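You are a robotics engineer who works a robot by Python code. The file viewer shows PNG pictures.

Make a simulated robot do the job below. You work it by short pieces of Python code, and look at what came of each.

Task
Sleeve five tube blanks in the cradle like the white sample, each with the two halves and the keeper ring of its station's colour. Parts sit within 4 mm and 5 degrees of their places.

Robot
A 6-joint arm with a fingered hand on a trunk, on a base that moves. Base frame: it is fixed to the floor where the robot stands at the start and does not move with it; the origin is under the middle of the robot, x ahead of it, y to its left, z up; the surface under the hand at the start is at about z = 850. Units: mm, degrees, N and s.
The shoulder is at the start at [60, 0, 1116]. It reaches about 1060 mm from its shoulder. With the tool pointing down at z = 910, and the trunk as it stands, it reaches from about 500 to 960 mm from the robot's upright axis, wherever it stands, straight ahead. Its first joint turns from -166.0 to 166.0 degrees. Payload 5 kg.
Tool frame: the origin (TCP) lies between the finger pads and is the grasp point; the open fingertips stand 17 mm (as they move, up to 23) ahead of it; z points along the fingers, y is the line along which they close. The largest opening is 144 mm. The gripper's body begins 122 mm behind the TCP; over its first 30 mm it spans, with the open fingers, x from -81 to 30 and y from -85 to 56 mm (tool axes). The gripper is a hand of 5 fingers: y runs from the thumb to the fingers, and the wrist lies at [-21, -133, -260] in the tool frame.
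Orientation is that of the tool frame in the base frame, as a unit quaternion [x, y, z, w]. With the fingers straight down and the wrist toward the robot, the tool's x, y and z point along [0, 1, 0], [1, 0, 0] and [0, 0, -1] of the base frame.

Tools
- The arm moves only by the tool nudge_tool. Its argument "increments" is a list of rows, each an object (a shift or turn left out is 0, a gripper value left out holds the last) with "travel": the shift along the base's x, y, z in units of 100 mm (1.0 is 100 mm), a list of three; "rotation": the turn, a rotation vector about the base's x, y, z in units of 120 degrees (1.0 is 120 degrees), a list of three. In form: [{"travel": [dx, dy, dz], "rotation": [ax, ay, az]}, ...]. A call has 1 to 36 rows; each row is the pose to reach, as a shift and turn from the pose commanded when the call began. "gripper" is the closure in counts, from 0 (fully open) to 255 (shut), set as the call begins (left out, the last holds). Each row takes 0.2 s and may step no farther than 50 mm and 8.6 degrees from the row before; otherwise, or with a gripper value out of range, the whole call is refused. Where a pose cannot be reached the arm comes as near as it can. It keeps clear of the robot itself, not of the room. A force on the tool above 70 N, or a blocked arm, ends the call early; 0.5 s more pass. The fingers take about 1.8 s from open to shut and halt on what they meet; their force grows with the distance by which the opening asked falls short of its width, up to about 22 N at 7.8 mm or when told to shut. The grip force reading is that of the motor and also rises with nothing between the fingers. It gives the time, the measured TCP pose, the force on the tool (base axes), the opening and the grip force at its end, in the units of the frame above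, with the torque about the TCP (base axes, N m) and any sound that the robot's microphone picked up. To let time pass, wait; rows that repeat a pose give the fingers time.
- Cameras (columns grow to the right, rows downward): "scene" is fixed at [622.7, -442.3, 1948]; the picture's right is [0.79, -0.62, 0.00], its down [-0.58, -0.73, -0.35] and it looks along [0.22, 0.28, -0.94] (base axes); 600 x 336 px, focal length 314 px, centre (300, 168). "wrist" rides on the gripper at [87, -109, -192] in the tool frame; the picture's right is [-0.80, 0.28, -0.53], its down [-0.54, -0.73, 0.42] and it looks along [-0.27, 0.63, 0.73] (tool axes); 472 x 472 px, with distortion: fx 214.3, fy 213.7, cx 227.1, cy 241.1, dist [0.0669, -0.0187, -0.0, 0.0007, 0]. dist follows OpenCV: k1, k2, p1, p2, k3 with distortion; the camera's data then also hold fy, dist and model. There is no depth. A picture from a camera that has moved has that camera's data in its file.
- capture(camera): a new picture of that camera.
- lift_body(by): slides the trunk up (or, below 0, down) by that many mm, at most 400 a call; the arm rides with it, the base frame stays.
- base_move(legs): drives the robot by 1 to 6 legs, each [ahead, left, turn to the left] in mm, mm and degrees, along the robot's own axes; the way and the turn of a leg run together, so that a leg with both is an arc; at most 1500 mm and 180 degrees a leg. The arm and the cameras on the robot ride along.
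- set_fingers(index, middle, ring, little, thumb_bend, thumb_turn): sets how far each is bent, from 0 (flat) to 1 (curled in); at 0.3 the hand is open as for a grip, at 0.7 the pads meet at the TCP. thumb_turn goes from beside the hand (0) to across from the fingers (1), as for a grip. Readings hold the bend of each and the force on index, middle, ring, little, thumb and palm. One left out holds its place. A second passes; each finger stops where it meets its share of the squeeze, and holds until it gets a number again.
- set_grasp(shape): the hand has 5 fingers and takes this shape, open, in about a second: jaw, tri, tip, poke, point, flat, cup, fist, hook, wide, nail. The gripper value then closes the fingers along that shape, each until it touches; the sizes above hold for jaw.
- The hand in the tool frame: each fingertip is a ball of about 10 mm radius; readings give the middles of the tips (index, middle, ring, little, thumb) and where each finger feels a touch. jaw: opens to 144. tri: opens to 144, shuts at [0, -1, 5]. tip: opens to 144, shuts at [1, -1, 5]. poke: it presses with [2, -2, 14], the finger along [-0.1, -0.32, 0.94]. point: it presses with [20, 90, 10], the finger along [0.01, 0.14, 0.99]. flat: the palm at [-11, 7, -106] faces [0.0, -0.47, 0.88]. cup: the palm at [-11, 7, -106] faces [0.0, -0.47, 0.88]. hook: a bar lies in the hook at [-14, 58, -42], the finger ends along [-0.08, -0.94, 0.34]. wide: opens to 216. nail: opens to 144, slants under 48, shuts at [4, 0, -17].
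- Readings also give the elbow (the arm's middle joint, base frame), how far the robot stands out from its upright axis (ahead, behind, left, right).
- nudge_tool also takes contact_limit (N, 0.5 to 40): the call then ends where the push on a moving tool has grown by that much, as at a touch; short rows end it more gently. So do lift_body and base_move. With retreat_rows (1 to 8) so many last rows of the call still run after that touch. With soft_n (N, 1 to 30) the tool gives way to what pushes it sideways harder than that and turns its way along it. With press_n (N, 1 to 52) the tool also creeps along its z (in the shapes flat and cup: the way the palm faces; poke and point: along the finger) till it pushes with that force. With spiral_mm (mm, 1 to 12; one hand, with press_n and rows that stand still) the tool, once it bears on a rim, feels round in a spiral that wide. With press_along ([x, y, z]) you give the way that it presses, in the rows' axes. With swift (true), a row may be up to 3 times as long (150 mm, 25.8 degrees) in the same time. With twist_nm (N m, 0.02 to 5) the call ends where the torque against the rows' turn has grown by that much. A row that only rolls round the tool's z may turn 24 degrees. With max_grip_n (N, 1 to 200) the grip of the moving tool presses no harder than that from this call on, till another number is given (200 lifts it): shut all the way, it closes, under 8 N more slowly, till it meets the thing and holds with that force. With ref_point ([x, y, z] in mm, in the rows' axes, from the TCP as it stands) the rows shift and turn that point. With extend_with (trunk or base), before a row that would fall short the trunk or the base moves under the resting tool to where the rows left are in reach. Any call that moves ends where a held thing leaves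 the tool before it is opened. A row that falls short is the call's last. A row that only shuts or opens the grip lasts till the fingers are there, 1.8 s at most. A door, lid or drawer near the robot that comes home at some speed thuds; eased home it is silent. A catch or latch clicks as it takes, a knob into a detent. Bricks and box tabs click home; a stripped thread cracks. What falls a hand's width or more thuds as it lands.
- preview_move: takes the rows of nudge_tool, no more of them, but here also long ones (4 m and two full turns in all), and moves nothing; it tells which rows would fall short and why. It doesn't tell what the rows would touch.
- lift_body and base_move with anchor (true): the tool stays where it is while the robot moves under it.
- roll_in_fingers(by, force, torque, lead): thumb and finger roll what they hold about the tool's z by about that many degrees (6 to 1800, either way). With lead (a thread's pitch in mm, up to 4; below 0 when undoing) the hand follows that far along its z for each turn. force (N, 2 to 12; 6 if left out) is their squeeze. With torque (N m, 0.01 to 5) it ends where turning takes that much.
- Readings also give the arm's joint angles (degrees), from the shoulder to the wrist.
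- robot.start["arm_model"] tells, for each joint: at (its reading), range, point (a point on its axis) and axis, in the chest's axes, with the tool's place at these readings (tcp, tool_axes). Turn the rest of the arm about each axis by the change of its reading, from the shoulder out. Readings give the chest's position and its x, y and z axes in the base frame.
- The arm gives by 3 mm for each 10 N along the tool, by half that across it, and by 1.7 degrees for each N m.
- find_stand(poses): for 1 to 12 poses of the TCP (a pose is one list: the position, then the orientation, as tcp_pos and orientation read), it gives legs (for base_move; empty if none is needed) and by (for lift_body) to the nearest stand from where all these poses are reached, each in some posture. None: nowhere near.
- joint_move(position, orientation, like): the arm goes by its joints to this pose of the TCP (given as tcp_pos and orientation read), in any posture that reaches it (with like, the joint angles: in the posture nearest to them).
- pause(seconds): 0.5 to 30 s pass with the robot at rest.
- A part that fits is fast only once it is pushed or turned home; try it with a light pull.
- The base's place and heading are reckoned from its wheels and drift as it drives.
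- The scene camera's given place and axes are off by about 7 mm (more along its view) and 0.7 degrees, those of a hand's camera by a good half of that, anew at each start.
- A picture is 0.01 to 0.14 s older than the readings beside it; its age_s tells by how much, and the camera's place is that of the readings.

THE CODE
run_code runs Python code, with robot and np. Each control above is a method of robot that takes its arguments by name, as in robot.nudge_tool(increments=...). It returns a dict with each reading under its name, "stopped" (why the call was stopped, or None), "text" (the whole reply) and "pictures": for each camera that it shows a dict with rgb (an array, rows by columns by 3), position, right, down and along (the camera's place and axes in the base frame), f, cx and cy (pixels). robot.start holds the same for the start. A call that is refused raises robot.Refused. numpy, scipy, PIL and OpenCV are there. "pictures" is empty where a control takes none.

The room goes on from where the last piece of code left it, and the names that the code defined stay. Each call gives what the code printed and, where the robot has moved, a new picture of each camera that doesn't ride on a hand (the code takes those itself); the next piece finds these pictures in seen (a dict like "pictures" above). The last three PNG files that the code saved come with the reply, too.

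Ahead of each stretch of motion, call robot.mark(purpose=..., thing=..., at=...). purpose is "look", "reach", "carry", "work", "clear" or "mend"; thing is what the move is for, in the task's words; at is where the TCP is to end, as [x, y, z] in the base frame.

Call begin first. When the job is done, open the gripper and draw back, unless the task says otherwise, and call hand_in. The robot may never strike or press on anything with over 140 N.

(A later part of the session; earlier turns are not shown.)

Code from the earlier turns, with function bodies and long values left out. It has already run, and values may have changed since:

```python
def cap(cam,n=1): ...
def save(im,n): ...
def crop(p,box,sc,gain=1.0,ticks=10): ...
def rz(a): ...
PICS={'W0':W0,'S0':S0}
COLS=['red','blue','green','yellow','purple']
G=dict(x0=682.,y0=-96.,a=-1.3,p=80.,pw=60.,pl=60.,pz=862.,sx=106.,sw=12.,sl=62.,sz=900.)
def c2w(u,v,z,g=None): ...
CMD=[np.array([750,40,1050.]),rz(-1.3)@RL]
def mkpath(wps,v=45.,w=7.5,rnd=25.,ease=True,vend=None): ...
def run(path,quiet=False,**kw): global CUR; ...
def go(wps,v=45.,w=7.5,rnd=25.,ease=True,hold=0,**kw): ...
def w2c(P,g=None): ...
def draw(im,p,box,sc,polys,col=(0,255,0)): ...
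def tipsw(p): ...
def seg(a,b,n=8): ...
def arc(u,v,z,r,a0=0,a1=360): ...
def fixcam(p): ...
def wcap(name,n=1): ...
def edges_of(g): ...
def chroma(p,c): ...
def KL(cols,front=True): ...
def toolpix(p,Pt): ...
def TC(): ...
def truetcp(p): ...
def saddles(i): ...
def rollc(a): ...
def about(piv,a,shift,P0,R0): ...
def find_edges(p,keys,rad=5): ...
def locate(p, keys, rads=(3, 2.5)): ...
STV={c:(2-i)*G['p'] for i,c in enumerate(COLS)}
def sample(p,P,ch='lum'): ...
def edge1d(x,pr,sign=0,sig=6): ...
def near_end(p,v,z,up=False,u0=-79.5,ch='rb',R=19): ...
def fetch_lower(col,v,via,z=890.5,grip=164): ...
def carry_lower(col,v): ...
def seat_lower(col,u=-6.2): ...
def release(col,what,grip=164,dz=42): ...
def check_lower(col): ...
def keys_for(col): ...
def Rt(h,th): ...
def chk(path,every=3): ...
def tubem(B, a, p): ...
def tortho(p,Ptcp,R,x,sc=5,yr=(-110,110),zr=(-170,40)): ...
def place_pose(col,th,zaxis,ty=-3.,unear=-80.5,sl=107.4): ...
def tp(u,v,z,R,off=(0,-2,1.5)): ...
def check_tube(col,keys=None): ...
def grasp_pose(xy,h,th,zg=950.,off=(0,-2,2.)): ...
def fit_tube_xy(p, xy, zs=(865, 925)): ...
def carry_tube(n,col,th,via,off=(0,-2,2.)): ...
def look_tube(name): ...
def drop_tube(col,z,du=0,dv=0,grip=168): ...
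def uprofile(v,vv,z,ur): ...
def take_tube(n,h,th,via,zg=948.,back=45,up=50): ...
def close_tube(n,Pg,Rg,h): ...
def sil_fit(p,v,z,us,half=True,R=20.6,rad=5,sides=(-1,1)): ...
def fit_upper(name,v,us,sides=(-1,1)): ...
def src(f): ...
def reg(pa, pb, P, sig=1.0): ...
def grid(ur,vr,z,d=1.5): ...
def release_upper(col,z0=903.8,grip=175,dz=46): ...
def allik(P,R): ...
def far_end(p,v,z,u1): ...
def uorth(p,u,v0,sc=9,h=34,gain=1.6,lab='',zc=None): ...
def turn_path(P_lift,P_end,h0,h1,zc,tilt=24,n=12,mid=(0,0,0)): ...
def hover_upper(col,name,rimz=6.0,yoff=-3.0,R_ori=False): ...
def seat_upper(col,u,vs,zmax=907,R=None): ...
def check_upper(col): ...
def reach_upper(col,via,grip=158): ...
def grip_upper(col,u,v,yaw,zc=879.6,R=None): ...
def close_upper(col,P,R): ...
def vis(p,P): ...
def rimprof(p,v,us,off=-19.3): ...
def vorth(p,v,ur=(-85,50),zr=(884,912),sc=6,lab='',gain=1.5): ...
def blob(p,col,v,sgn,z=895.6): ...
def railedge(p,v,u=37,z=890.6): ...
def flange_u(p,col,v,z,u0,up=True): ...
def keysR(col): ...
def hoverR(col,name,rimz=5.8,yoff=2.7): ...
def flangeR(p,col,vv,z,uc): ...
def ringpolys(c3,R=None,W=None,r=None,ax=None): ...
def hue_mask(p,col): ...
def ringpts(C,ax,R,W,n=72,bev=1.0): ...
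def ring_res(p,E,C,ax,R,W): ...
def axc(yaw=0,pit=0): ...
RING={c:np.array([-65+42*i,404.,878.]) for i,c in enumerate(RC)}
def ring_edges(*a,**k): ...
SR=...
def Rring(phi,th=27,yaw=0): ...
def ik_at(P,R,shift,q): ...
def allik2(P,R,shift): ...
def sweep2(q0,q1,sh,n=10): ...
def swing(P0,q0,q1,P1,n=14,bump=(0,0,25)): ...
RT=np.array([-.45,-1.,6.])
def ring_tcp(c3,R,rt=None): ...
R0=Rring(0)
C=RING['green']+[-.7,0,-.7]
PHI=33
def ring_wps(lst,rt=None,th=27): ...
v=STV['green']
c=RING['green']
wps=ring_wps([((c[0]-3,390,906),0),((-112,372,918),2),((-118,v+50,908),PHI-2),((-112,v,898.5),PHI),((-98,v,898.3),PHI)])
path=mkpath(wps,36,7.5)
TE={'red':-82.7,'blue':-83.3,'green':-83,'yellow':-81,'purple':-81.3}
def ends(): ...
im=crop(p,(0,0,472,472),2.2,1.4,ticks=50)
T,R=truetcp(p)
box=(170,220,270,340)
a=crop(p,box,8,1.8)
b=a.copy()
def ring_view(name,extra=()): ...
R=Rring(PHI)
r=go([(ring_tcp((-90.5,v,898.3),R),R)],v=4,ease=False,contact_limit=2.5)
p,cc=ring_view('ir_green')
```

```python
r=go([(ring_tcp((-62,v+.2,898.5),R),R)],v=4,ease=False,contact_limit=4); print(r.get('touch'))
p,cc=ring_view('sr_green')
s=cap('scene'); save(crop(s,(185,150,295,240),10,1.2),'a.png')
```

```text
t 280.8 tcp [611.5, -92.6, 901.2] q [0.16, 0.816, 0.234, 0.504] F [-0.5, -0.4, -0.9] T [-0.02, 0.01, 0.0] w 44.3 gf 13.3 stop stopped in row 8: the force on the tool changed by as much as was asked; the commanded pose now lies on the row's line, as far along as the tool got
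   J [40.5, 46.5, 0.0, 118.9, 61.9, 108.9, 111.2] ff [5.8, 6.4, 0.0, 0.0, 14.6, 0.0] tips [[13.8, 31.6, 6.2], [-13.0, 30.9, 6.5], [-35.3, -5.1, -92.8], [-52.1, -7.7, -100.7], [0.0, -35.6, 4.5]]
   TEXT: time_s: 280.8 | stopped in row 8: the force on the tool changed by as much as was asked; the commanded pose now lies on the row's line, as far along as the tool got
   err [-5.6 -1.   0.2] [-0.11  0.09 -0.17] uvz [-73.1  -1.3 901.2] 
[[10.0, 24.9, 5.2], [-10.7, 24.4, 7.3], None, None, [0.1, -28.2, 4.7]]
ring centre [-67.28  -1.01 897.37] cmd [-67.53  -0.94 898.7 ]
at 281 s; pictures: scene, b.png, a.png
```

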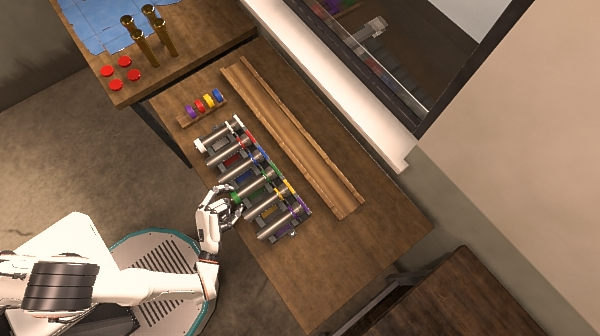

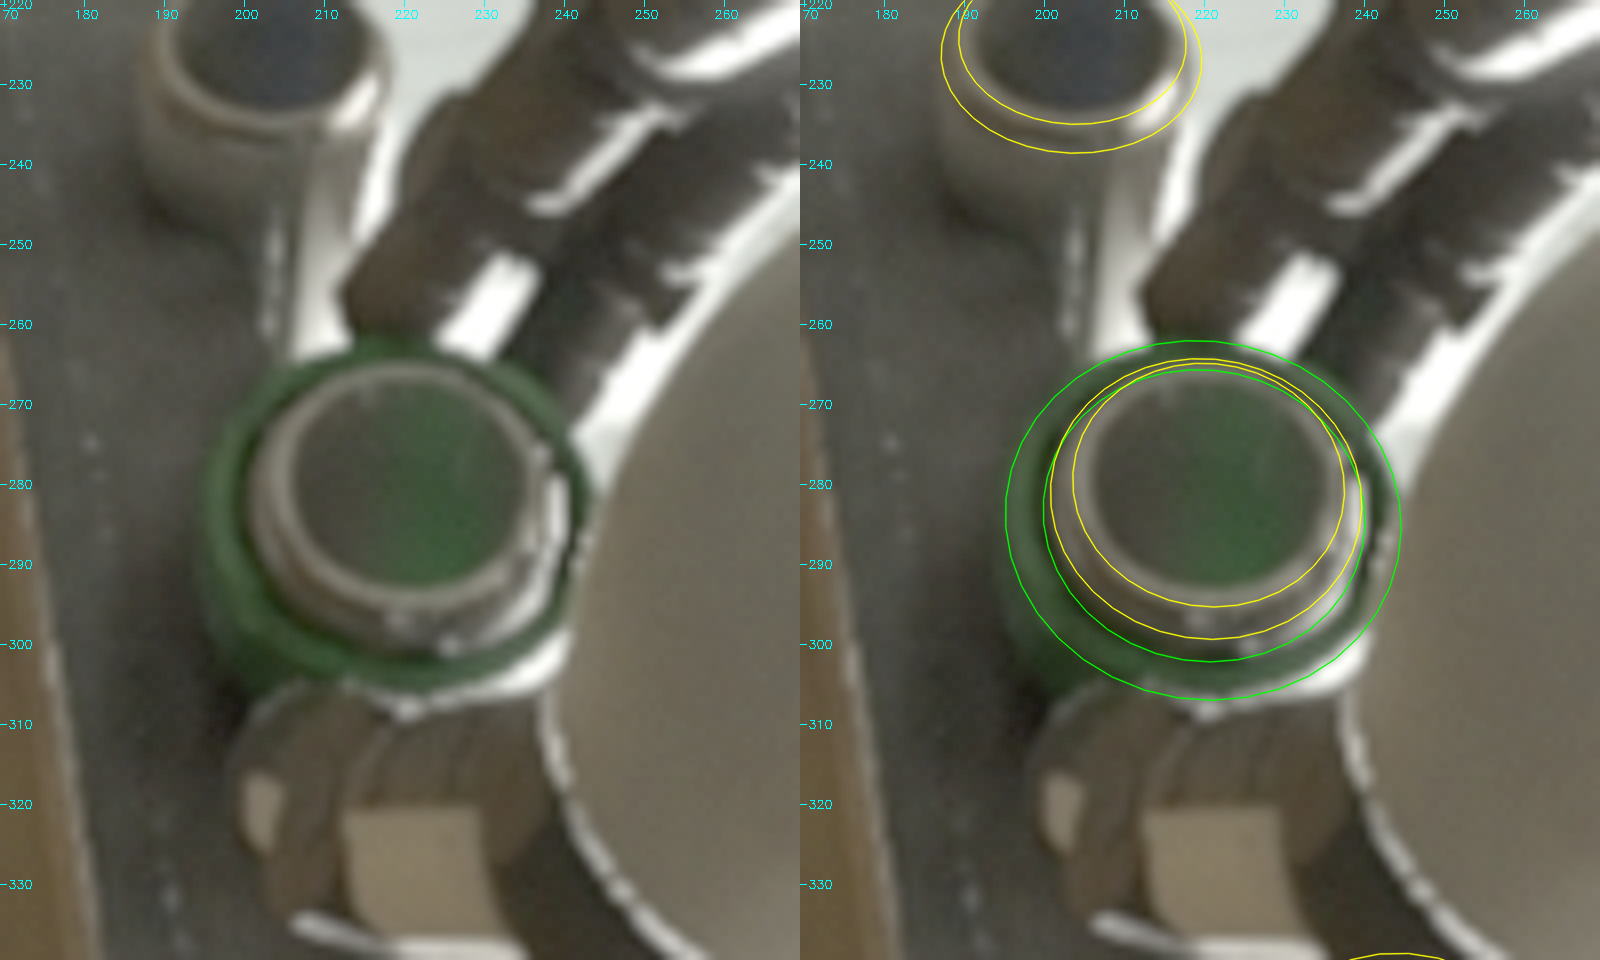

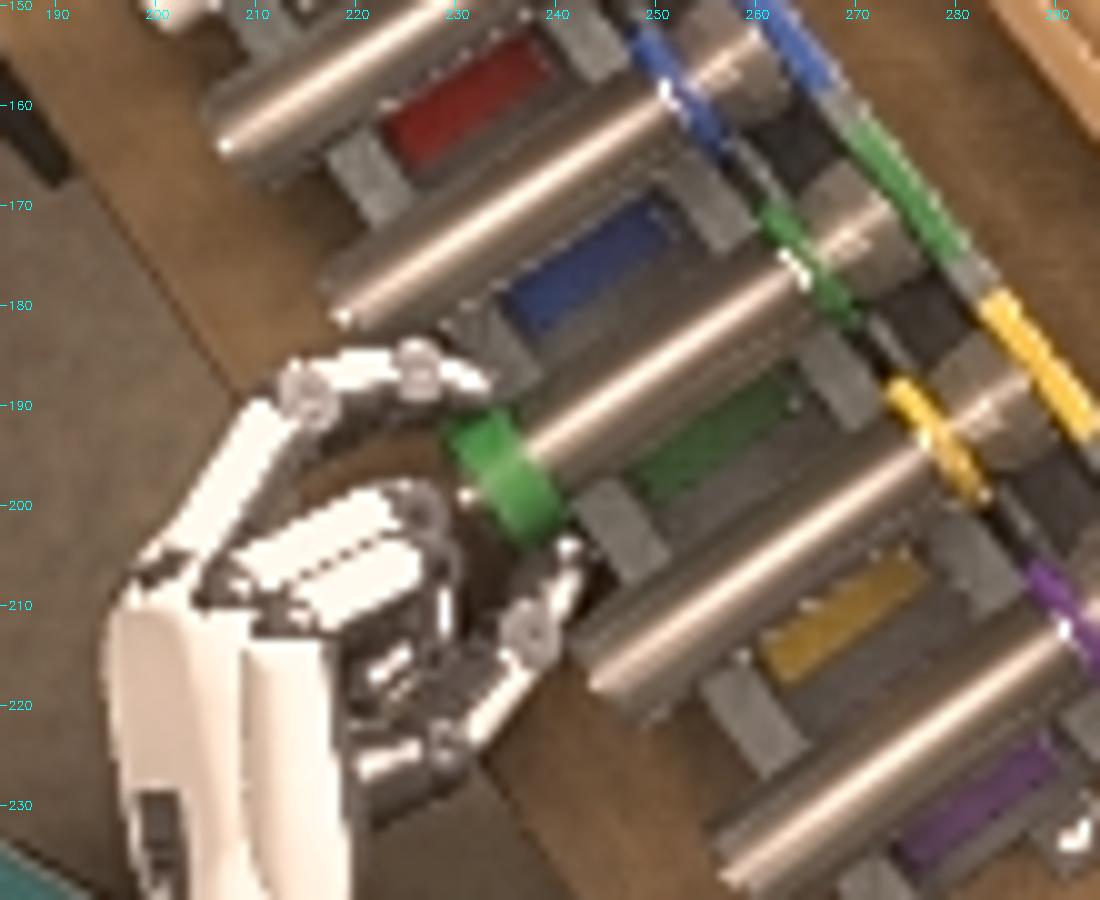

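```python
CMD[1]=R; CMD[0]=ring_tcp((-66.6,v+.2,898.5),R)
r=run([(ring_tcp((-65,v+.2,898.5),R),R),(ring_tcp((-63.3,v+.2,898.5),R),R)]); print(r.get('touch'))
p,cc=ring_view('sr_green2')
```

```text
t 282.0 tcp [611.7, -92.8, 901.1] q [0.162, 0.816, 0.235, 0.503] F [-5.4, -0.5, 0.0] T [-0.01, 0.09, -0.19] w 44.4 gf 13.6 stop None
   J [40.5, 46.5, 0.0, 118.8, 62.0, 108.8, 111.4] ff [6.1, 6.6, 0.0, 0.0, 20.3, 0.1] tips [[13.8, 31.6, 6.2], [-13.0, 30.9, 6.5], [-35.3, -5.1, -92.8], [-52.1, -7.7, -100.7], [0.0, -35.6, 4.5]]
   err [-4.1 -1.2  0.1] [ 0.12  0.22 -0.27] uvz [-72.9  -1.5 901.1] 
[[10.9, 25.2, 5.0], [-10.6, 24.1, 6.8], None, None, [-1.8, -31.2, 8.0]]
ring centre [-67.03  -1.32 897.32] cmd [-6.330e+01  2.000e-01  8.985e+02]
at 282 s; pictures: scene, b.png
```

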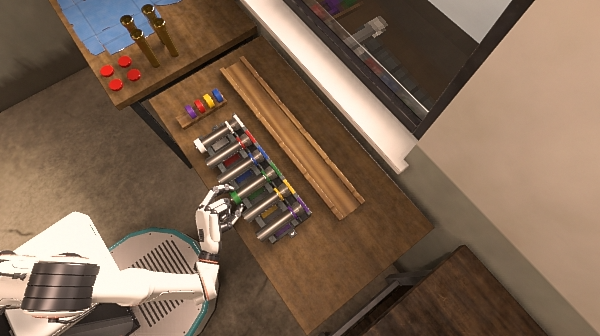

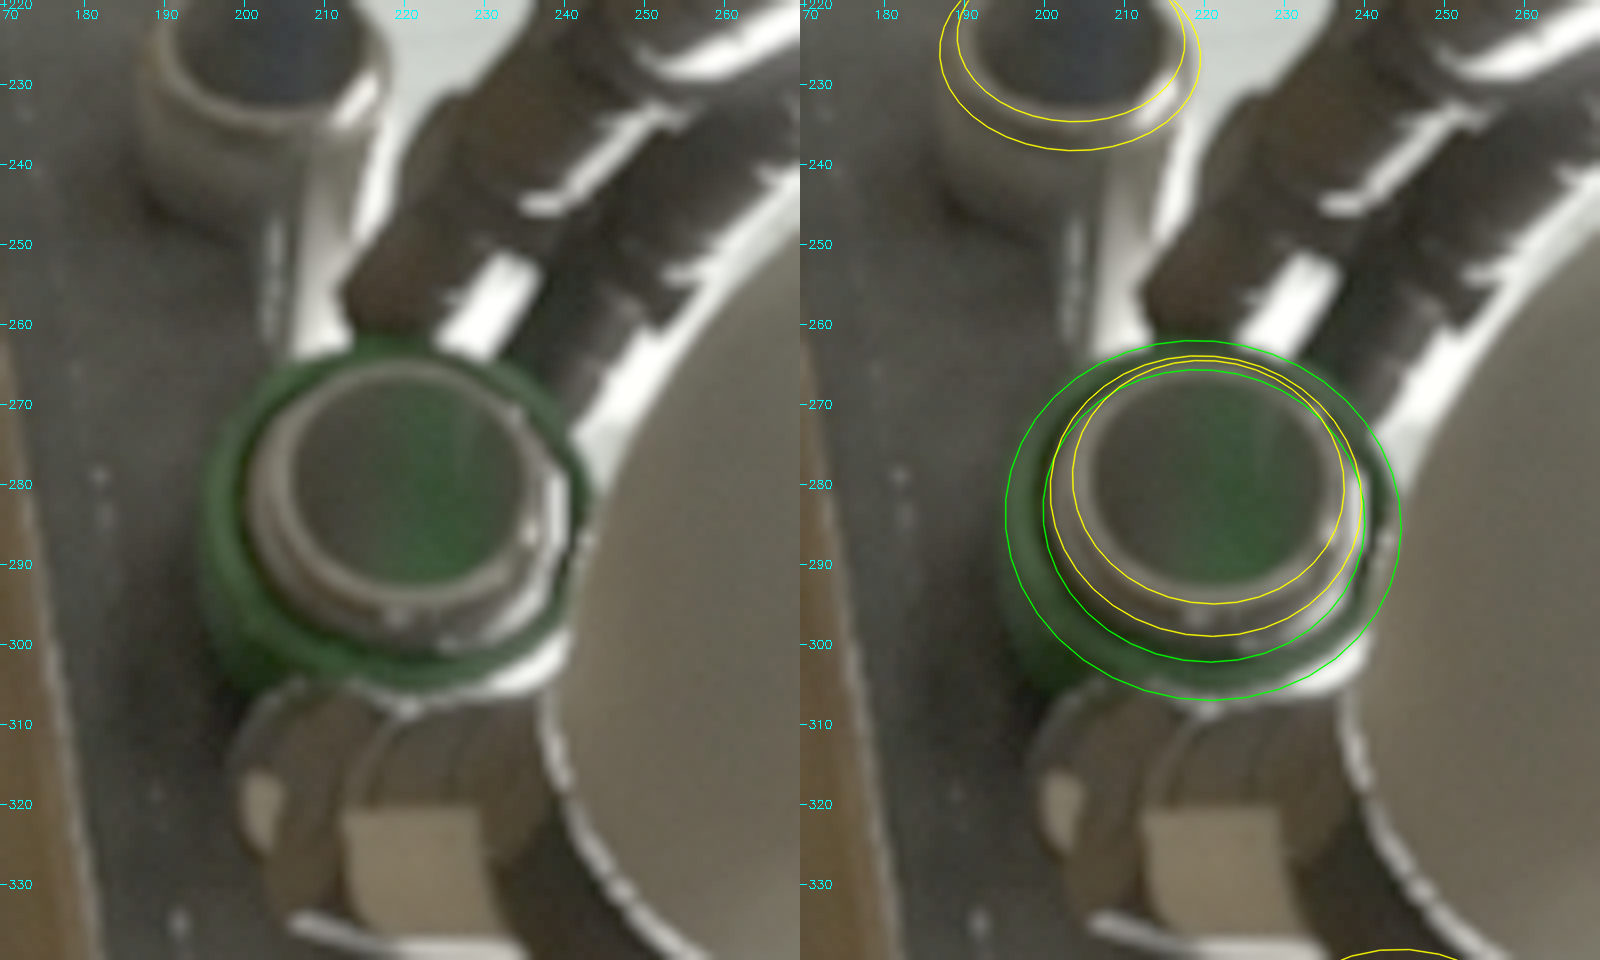

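```python
def release_ring(col,R,uc,rt=None):
    v=STV[col]
    robot.mark(purpose='clear',thing=col+' keeper ring',at=ring_tcp((-108,v,900),R,rt).round().tolist())
    path=[(ring_tcp((uc+d,v+.2,898.5+dz),R,rt),R) for d,dz in ((0,0),(0,0),(-4,0),(-15,0),(-32,.5),(-41,1.5))]
    r=run(path,gripper=147)
    p=wcap('cr_'+col)
    box=(170,220,270,340); a=crop(p,box,8,1.8); b=a.copy(); draw(b,p,box,8,ringpolys((-65.35,v,897.2),r=21.4)); draw(b,p,box,8,ends(),(255,255,0)); save(np.hstack([a,b]),'b.png')
    s=cap('scene'); PICS['Sr_'+col]=s; box=(180,120,310,260); im=crop(s,box,7,1.2); draw(im,s,box,7,ringpolys((-65.35,v,897.2))[::2]+ringpolys(SR)[::2]); save(im,'a.png')
    return r
r=release_ring('green',R,-66.8)
```

```text
t 283.7 tcp [570.2, -90.5, 902.4] q [0.159, 0.815, 0.236, 0.505] F [0.5, 0.0, 0.9] T [0.01, 0.01, 0.03] w 60.9 gf 0.1 stop None
   J [44.3, 44.5, 0.0, 124.5, 57.4, 110.6, 106.7] ff [0.0, 0.1, 0.0, 0.0, 0.1, 0.0] tips [[11.8, 41.5, 6.2], [-13.4, 40.6, 5.5], [-35.5, -8.8, -80.0], [-52.7, -10.1, -89.8], [0.5, -41.8, 5.1]]
   err [-1.1 -0.1 -0.1] [ 0.03 -0.12 -0.01] uvz [-1.144e+02 -3.000e-01  9.024e+02]
at 284 s; pictures: scene, b.png, a.png
```

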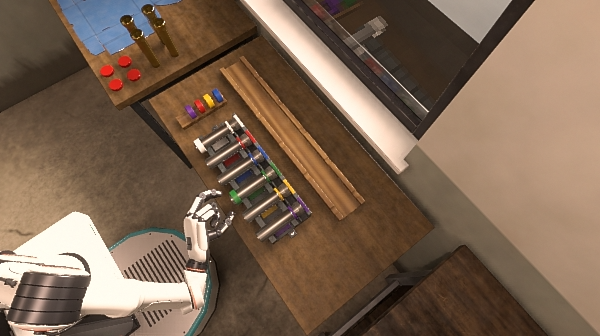

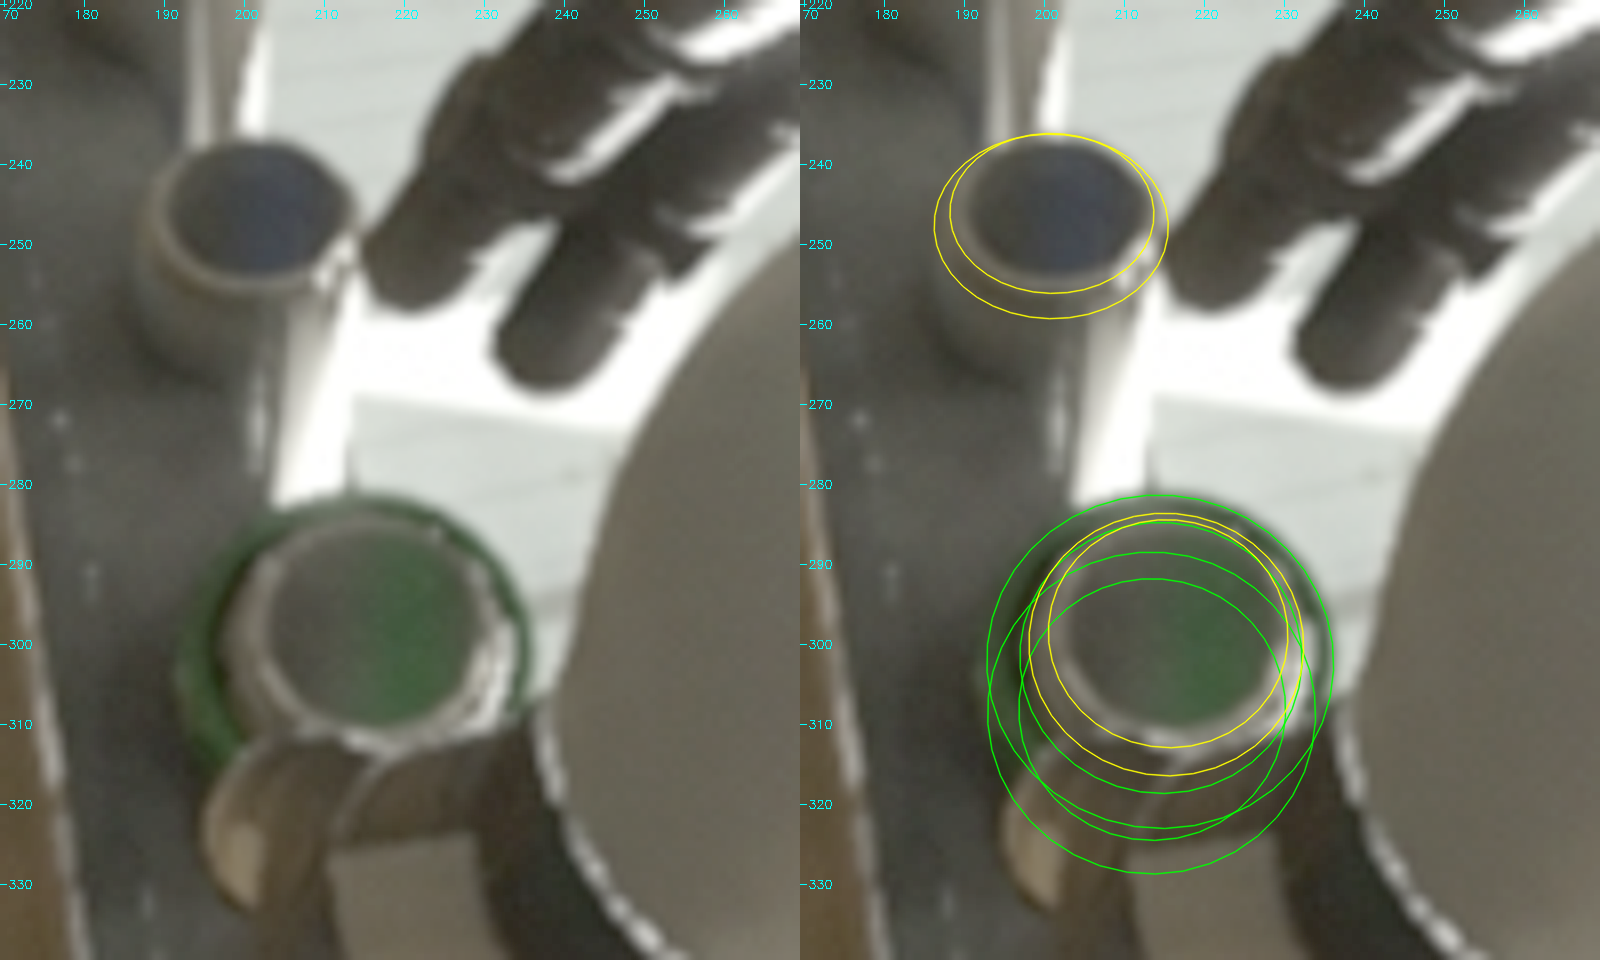

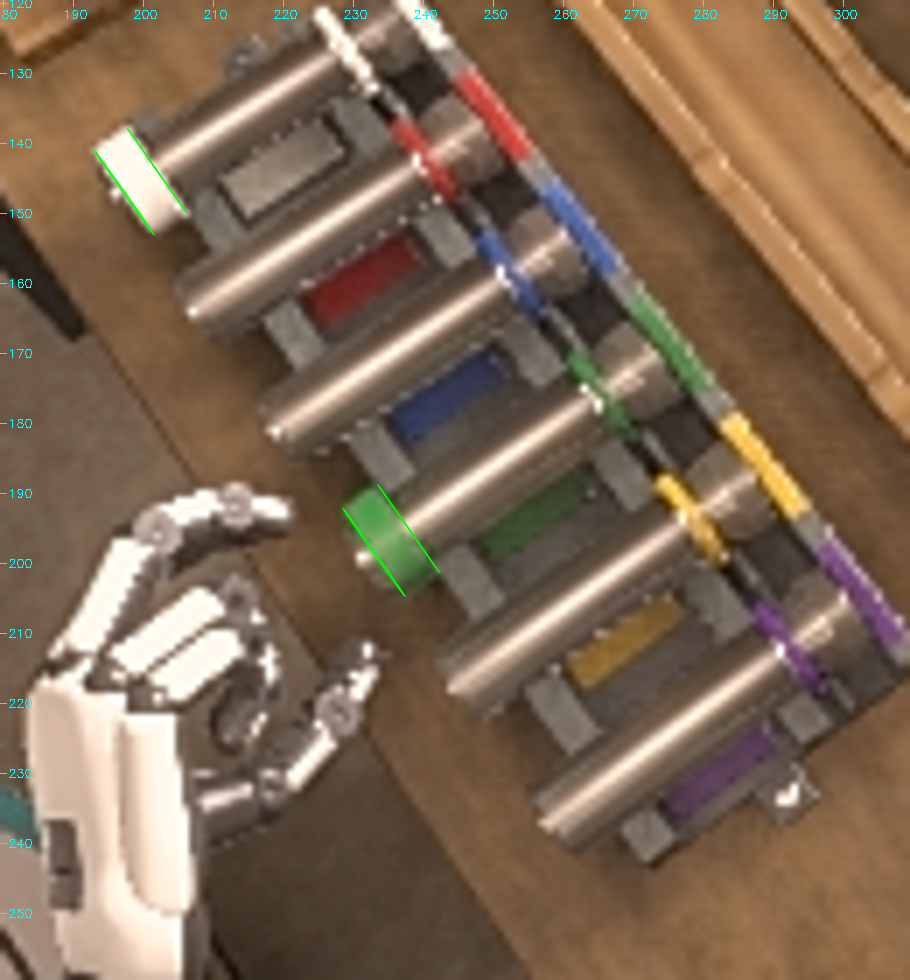

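```python
YW=-2
def Rring(phi,th=27,yaw=None): return rollc(phi)@rz(YW if yaw is None else yaw)@Rt(G['a'],th)
def fetch_ring(col,th=27):
    C=RING[col]+[-.7,0,-.7]; R0=Rring(0,th); c=w2c(CMD[0]+CMD[1]@RT)
    robot.mark(purpose='reach',thing=col+' keeper ring',at=ring_tcp(C,R0).round().tolist())
    lst=[((-108,c[1]+35,906),PHI-2),((-106,330,915),3),((-92,388,906),0)]
    if C[0]>0: lst[-1]=((-88,388,912),0)
    lst+=[((C[0]-40,C[1],C[2]+4),0),((C[0]-22,C[1],C[2]+.5),0)]
    path=mkpath(ring_wps(lst,th=th),36,7.5); chk(path,4)
    r=run(path,gripper=141)
    p=wcap('pr_'+col)
    box=(170,230,270,350); a=crop(p,box,8,1.8); b=a.copy(); draw(b,p,box,8,ringpolys(RING[col]+[0,0,-.7],r=21.4)); save(np.hstack([a,b]),'a.png')
    return r
r=fetch_ring('purple')
```

```text
0 [572. -74. 905.] [ 42.  43. 127.  61. 109. 107.] cam [ 357. -164.  857.] wr [ 343. -251.  952.]
4 [576.  64. 912.] [ 19.  30. 143.  92.  93. 101.] cam [359. -30. 887.] wr [345. -95. 998.]
8 [581. 207. 916.] [-14.  22. 145. 133.  71.  99.] cam [364. 111. 915.] wr [ 350.   74. 1039.]
12 [635. 299. 894.] [-27.  30. 130. 153.  57.  96.] cam [419. 203. 904.] wr [ 406.  180. 1031.]
13 [646. 299. 892.] [-26.  31. 128. 152.  56.  97.] cam [429. 203. 902.] wr [ 416.  180. 1029.]
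rows 14 min margin 1.0 max err 0.0 max step 10.9
t 287.9 tcp [644.8, 297.5, 893.5] q [0.025, 0.852, -0.016, 0.522] F [0.0, 0.4, 0.1] T [-0.02, 0.0, 0.02] w 62.6 gf 0.1 stop None
   J [-26.0, 30.6, 0.0, 128.6, 151.7, 56.6, 96.9] ff [0.1, 0.1, 0.1, 0.0, 0.0, 0.1] tips [[11.4, 41.6, 5.6], [-13.4, 42.1, 4.3], [-36.1, -9.2, -78.7], [-51.9, -12.4, -88.1], [0.0, -43.3, 4.3]]
   err [-1.2 -1.5  1.4] [-0.07  0.01  0.09] uvz [-50.  389.5 893.5]
at 288 s; pictures: scene, a.png
```

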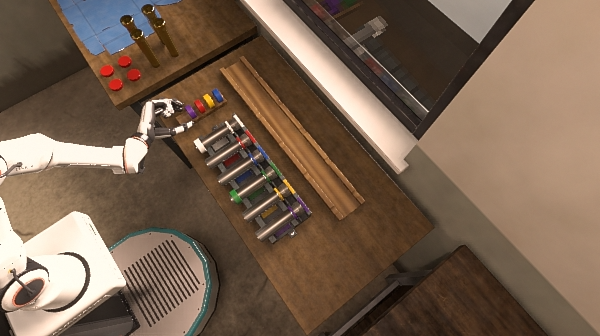

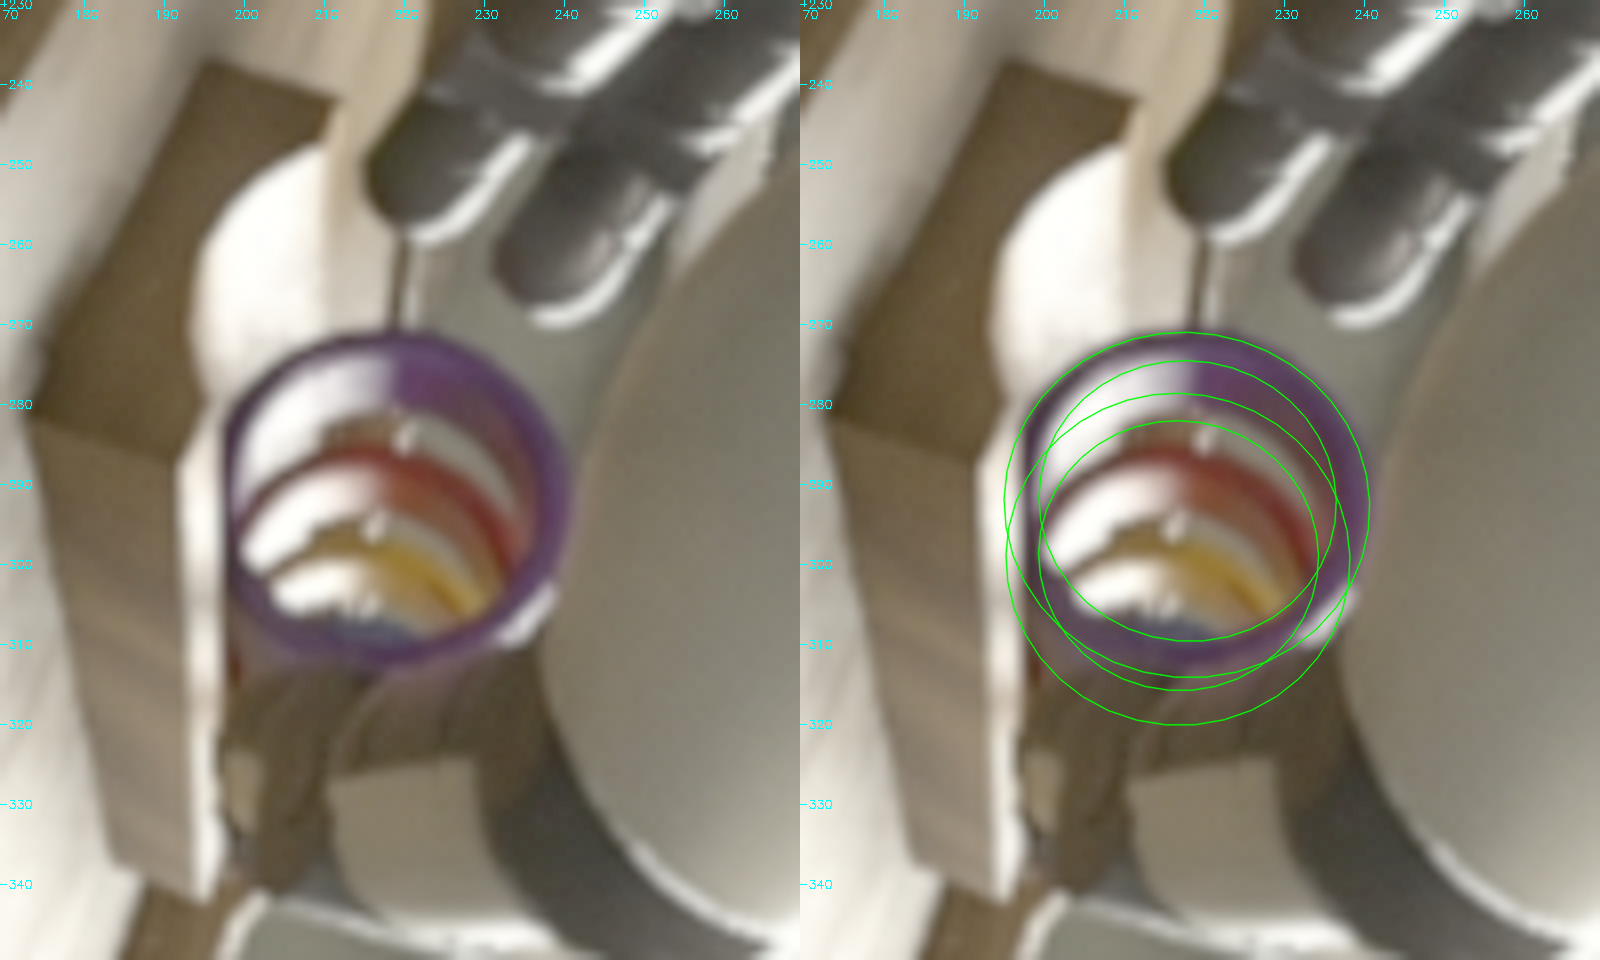

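```python
def grip_ring(col,th=27,dv=0.5):
    R0=Rring(0,th); C=RING[col]+[-.7,dv,-.7]
    r=go([(ring_tcp(C,R0),R0)],v=10,ease=False,contact_limit=4)
    p=wcap('gr_'+col)
    if r['stopped']: return False
    r=run([tuple(CMD)]*3,gripper=255,max_grip_n=14); print(r.get('touch'))
    p=wcap('kr_'+col)
    box=(170,220,270,330); a=crop(PICS['gr_'+col],box,8,1.8); b=crop(p,box,8,1.8); draw(b,p,box,8,ringpolys(RING[col]+[0,0,-.7],r=21.4)); save(np.hstack([a,b]),'a.png')
    ff=r['finger forces']; return min(ff[0],ff[1])>4 and ff[4]>10 and 42<r['width']<52
def carry_ring(col,th=27):
    v=STV[col]; c=RING[col]
    lst=[((c[0]-3,390,908),0),((-108,378,922 if c[0]>0 else 918),2),((-114,v+50,908),PHI-2),((-110,v,898.8),PHI),((-96,v+.3,898.5),PHI)]
    path=mkpath(ring_wps(lst,th=th),36,7.5); chk(path,5)
    robot.mark(purpose='carry',thing=col+' keeper ring',at=ring_tcp((-65.3,v,898),Rring(PHI,th)).round().tolist())
    r=run(path+[path[-1]]); print(r.get('touch'))
    return ring_view('hr_'+col)
if grip_ring('purple'): p,cc=carry_ring('purple')
```

```text
t 289.3 tcp [667.1, 297.9, 891.8] q [0.025, 0.852, -0.017, 0.522] F [0.5, -0.4, -1.2] T [0.0, -0.03, 0.0] w 62.6 gf 0.0 stop None
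   J [-24.6, 32.3, 0.0, 125.2, 150.2, 54.7, 98.7] ff [0.0, 0.1, 0.0, 0.0, 0.0, 0.0] tips [[11.4, 41.6, 5.6], [-13.4, 42.1, 4.3], [-36.1, -9.2, -78.7], [-51.9, -12.4, -88.1], [0.0, -43.3, 4.3]]
   err [-0.9 -1.   0.2] [-0.16  0.02  0.03] uvz [-27.7 390.5 891.8] 
t 290.8 tcp [667.4, 298.2, 892.0] q [0.025, 0.852, -0.016, 0.522] F [0.1, 0.1, 0.7] T [0.03, 0.02, -0.03] w 46.1 gf 14.0 stop None
   J [-24.6, 32.3, 0.0, 125.1, 150.2, 54.7, 98.7] ff [7.7, 4.5, 0.1, 0.0, 12.8, 0.0] tips [[13.1, 32.0, 5.8], [-13.4, 33.1, 5.2], [-34.9, -10.7, -85.3], [-50.9, -9.9, -93.3], [-0.1, -35.8, 4.1]]
   err [-0.6 -0.7  0.4] [-0.07  0.01  0.09] uvz [-27.4 390.8 892. ] 
[[10.2, 25.4, 5.0], [-11.0, 24.7, 6.5], None, None, [1.4, -26.9, 4.2]]
0 [665. 299. 907.] [-25.  30. 126. 151.  53. 100.] cam [448. 203. 916.] wr [ 435.  179. 1043.]
5 [578. 203. 919.] [-13.  21. 146. 132.  73.  99.] cam [361. 107. 916.] wr [ 347.   68. 1039.]
10 [571.  24. 915.] [ 26.  29. 142.  85.  91. 103.] cam [354. -70. 893.] wr [ 340. -131. 1007.]
15 [ 564. -156.  911.] [ 50.  42. 121.  54. 107. 113.] cam [ 347. -244.  872.] wr [ 333. -325.  972.]
19 [ 579. -250.  901.] [ 56.  52. 102.  45. 115. 120.] cam [ 362. -335.  854.] wr [ 348. -424.  948.]
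rows 20 min margin 0.2 max err 0.0 max step 9.8
t 295.9 tcp [578.8, -250.6, 899.9] q [0.173, 0.817, 0.228, 0.501] F [0.2, 0.0, -2.0] T [-0.01, 0.02, 0.0] w 45.4 gf 13.8 stop None
   J [56.4, 52.4, 0.0, 102.3, 45.2, 115.1, 119.2] ff [9.1, 4.3, 0.0, 0.1, 13.5, 0.0] tips [[11.9, 31.4, 6.2], [-13.1, 31.8, 5.1], [-35.2, -7.1, -93.0], [-51.5, -8.0, -100.1], [1.1, -35.7, 3.8]]
   err [-0.1 -0.1 -1.2] [ 0.08 -0.2   0.04] uvz [-101.6 -160.1  899.9] 
[[11.5, 24.2, 5.3], [-10.8, 25.4, 5.5], None, None, [1.9, -27.1, 5.6]]
ring centre [ -96.03 -161.09  897.55] cmd [ -96.   -159.76  898.5 ]
at 296 s; pictures: scene, a.png, b.png
```

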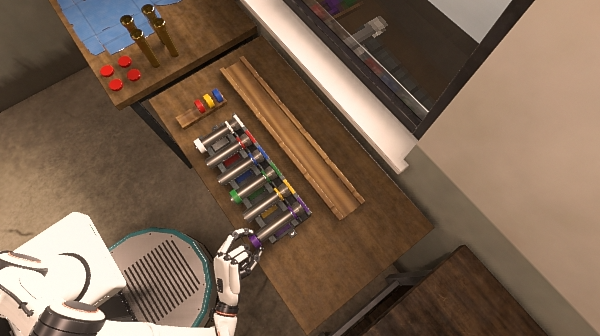

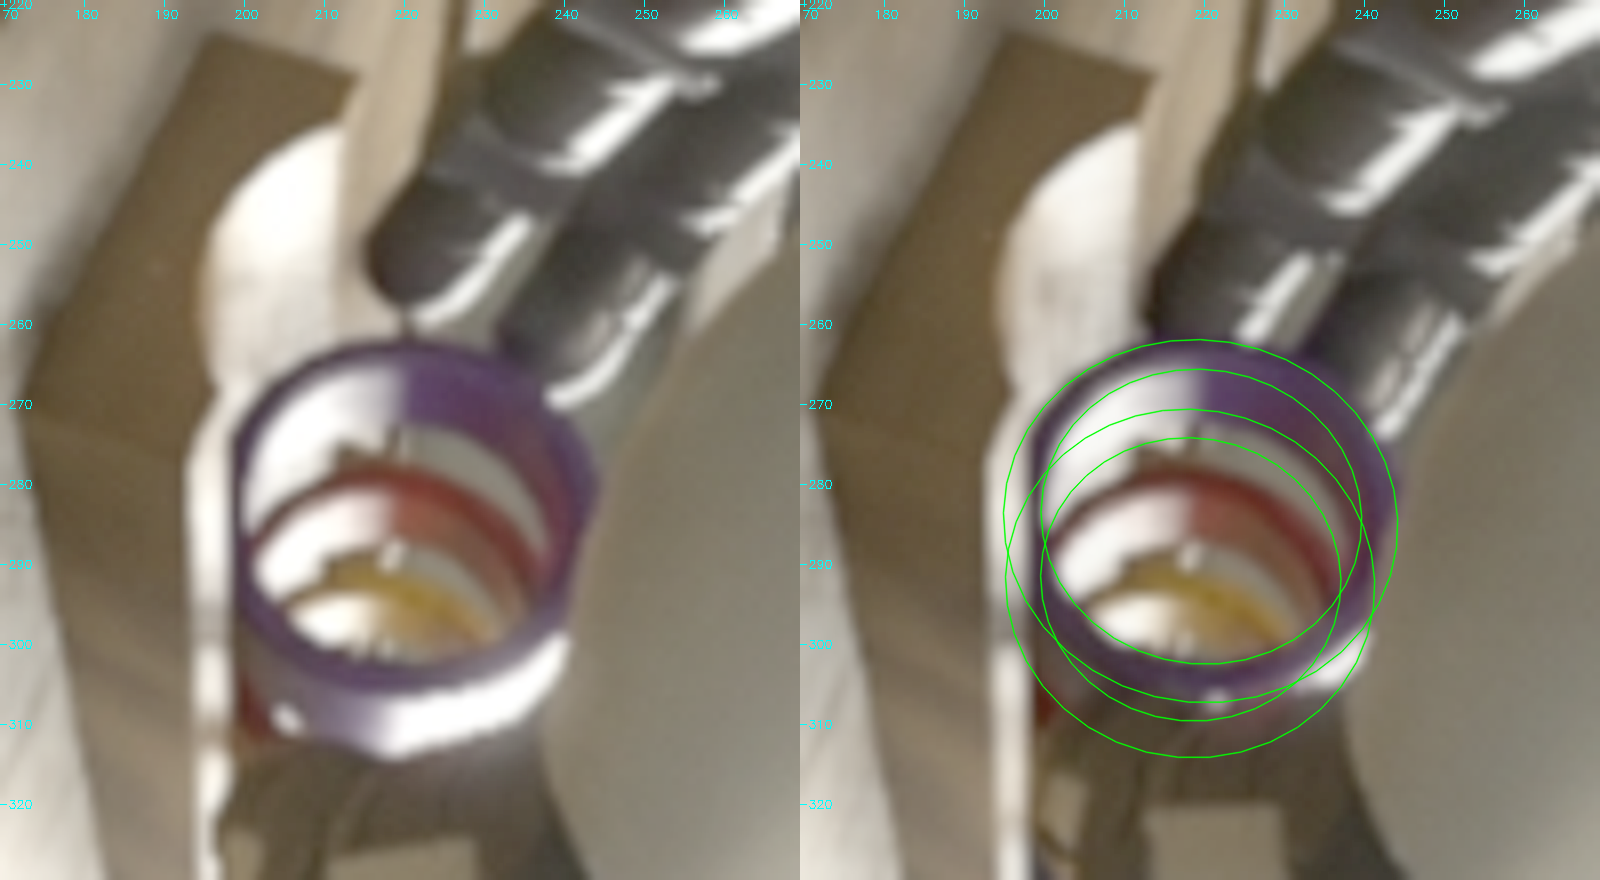

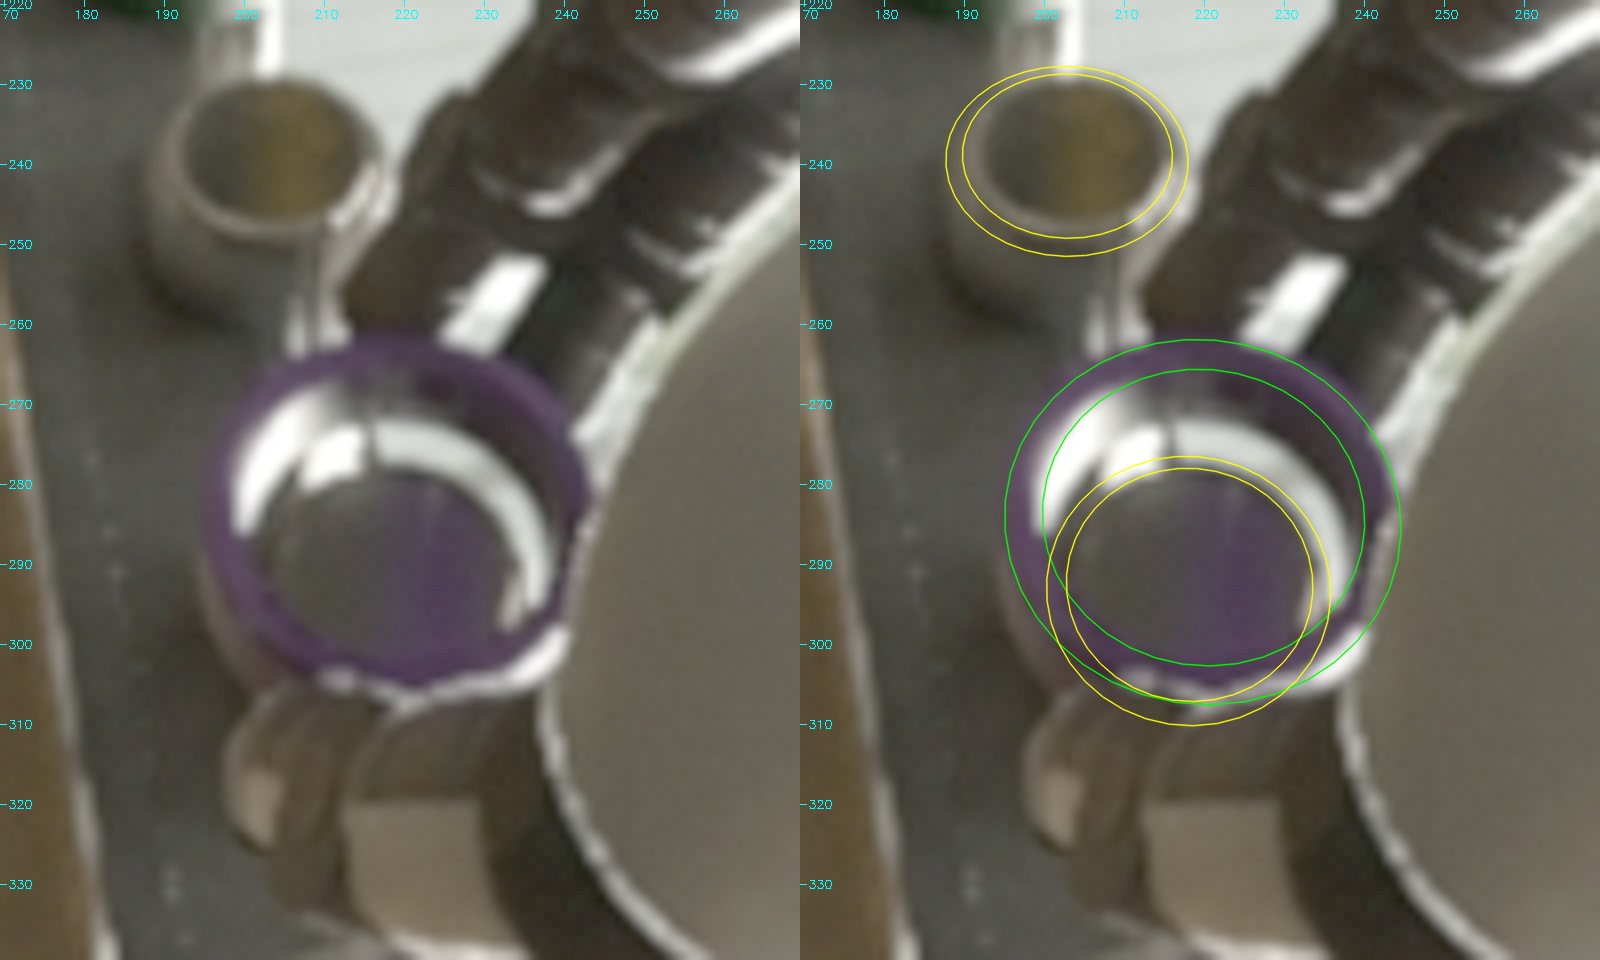

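```python
def slide_ring(col,dv=.3,z=898.5,th=27):
    R=Rring(PHI,th); v=STV[col]
    r=go([(ring_tcp((-61,v+dv,z),R),R)],v=4,ease=False,contact_limit=4.5); print(r.get('touch'))
    if r['stopped']:
        uc=w2c(CMD[0]+CMD[1]@RT)[0]; CMD[1]=R; CMD[0]=ring_tcp((uc+.8,v+dv,z),R)
    return r,ring_view('sr_'+col)
r,(p,cc)=slide_ring('purple',.5)
```

```text
t 298.3 tcp [608.2, -252.2, 900.1] q [0.173, 0.818, 0.227, 0.5] F [-0.4, -1.3, -0.9] T [0.03, 0.0, -0.02] w 46.0 gf 14.0 stop stopped in row 9: the force on the tool changed by as much as was asked; the commanded pose now lies on the row's line, as far along as the tool got
   J [53.7, 53.7, 0.0, 98.8, 48.6, 113.6, 122.3] ff [8.0, 5.2, 0.0, 0.0, 14.2, 0.0] tips [[11.9, 31.4, 6.2], [-13.1, 31.8, 5.1], [-36.3, -6.5, -92.9], [-51.5, -8.0, -100.1], [0.4, -36.6, 3.8]]
   TEXT: time_s: 298.3 | stopped in row 9: the force on the tool changed by as much as was asked; the commanded pose now lies on the row's line, as far along as the tool got
   err [-5.7 -1.  -1. ] [-0.02 -0.03  0.03] uvz [ -72.2 -161.   900.1] 
[[10.4, 25.1, 4.8], [-11.3, 24.7, 6.6], None, None, [0.1, -27.1, 4.1]]
ring centre [ -66.68 -160.72  897.52] cmd [ -65.9  -159.56  898.5 ]
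at 298 s; pictures: scene, b.png
```

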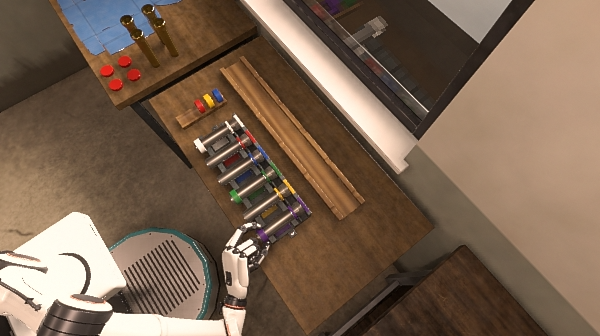

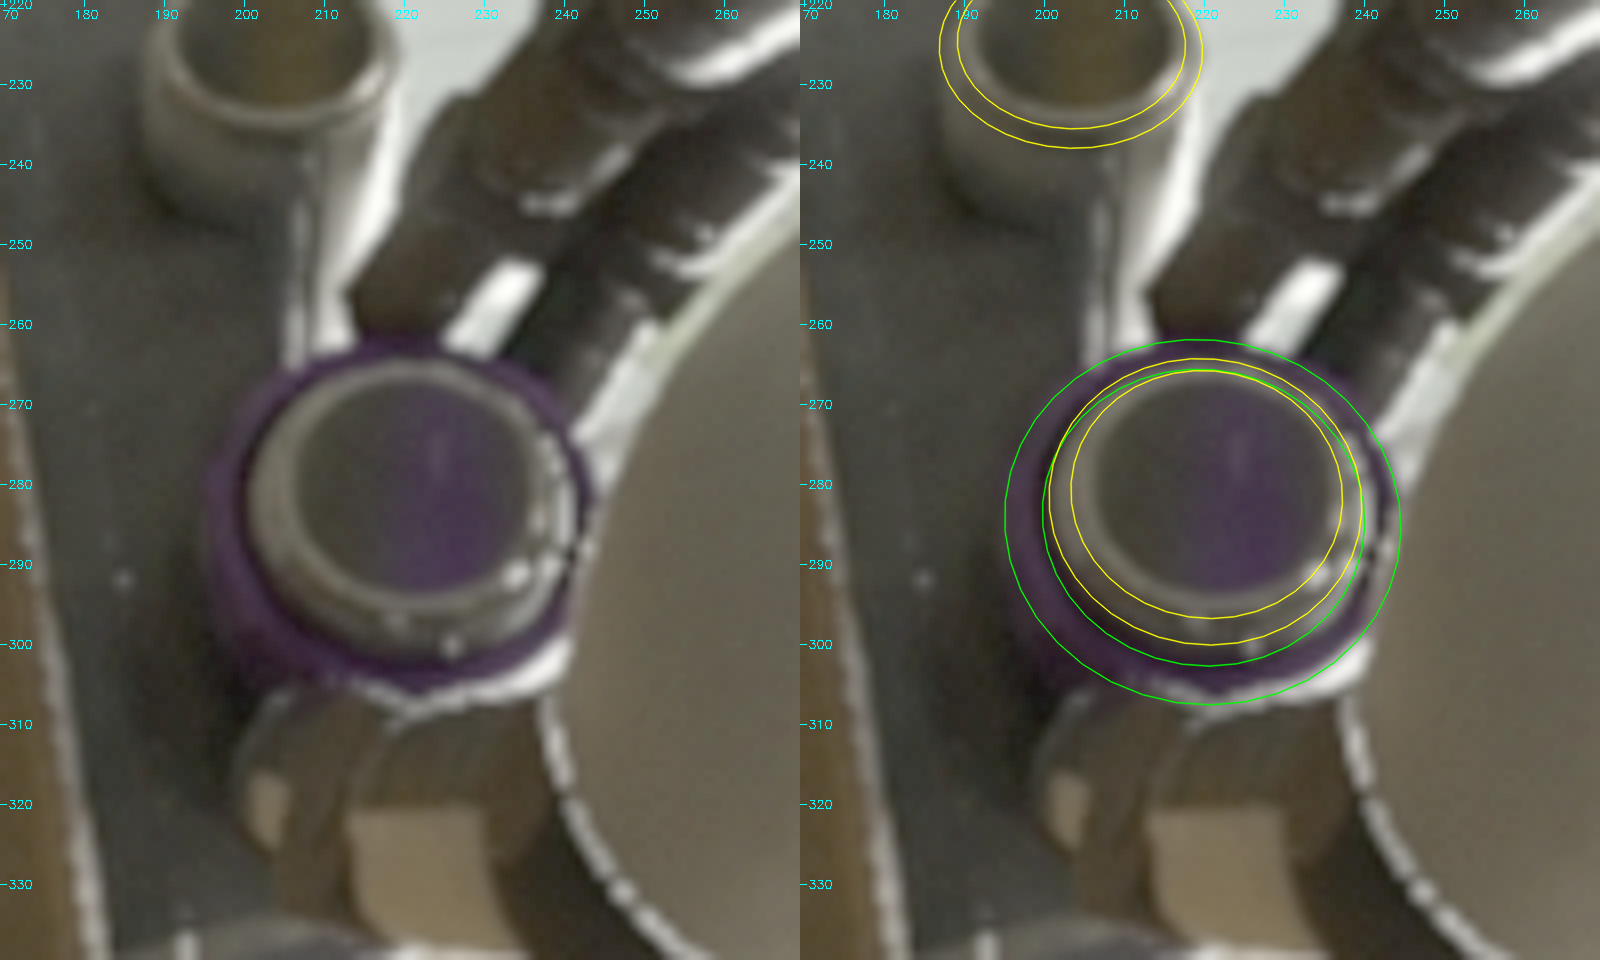

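```python
R=Rring(PHI)
r=release_ring('purple',R,-66.0)
import shutil; shutil.copy('b.png','c.png'); shutil.copy('a.png','d.png')
```

```text
t 300.9 tcp [567.5, -251.3, 902.0] q [0.172, 0.817, 0.227, 0.501] F [0.9, 0.2, -1.2] T [-0.01, 0.01, -0.02] w 59.9 gf 0.1 stop None
   J [57.4, 51.5, 0.0, 103.8, 44.0, 115.6, 118.2] ff [0.0, 0.0, 0.0, 0.0, 0.0, 0.0] tips [[11.6, 40.1, 5.5], [-13.2, 40.2, 6.9], [-35.3, -10.1, -79.2], [-50.7, -11.8, -87.4], [-0.2, -41.8, 3.7]]
   err [-0.4 -1.  -0.6] [-0.07 -0.21  0.08] uvz [-112.9 -161.1  902. ]
at 301 s; pictures: scene, a.png, c.png, d.png
```

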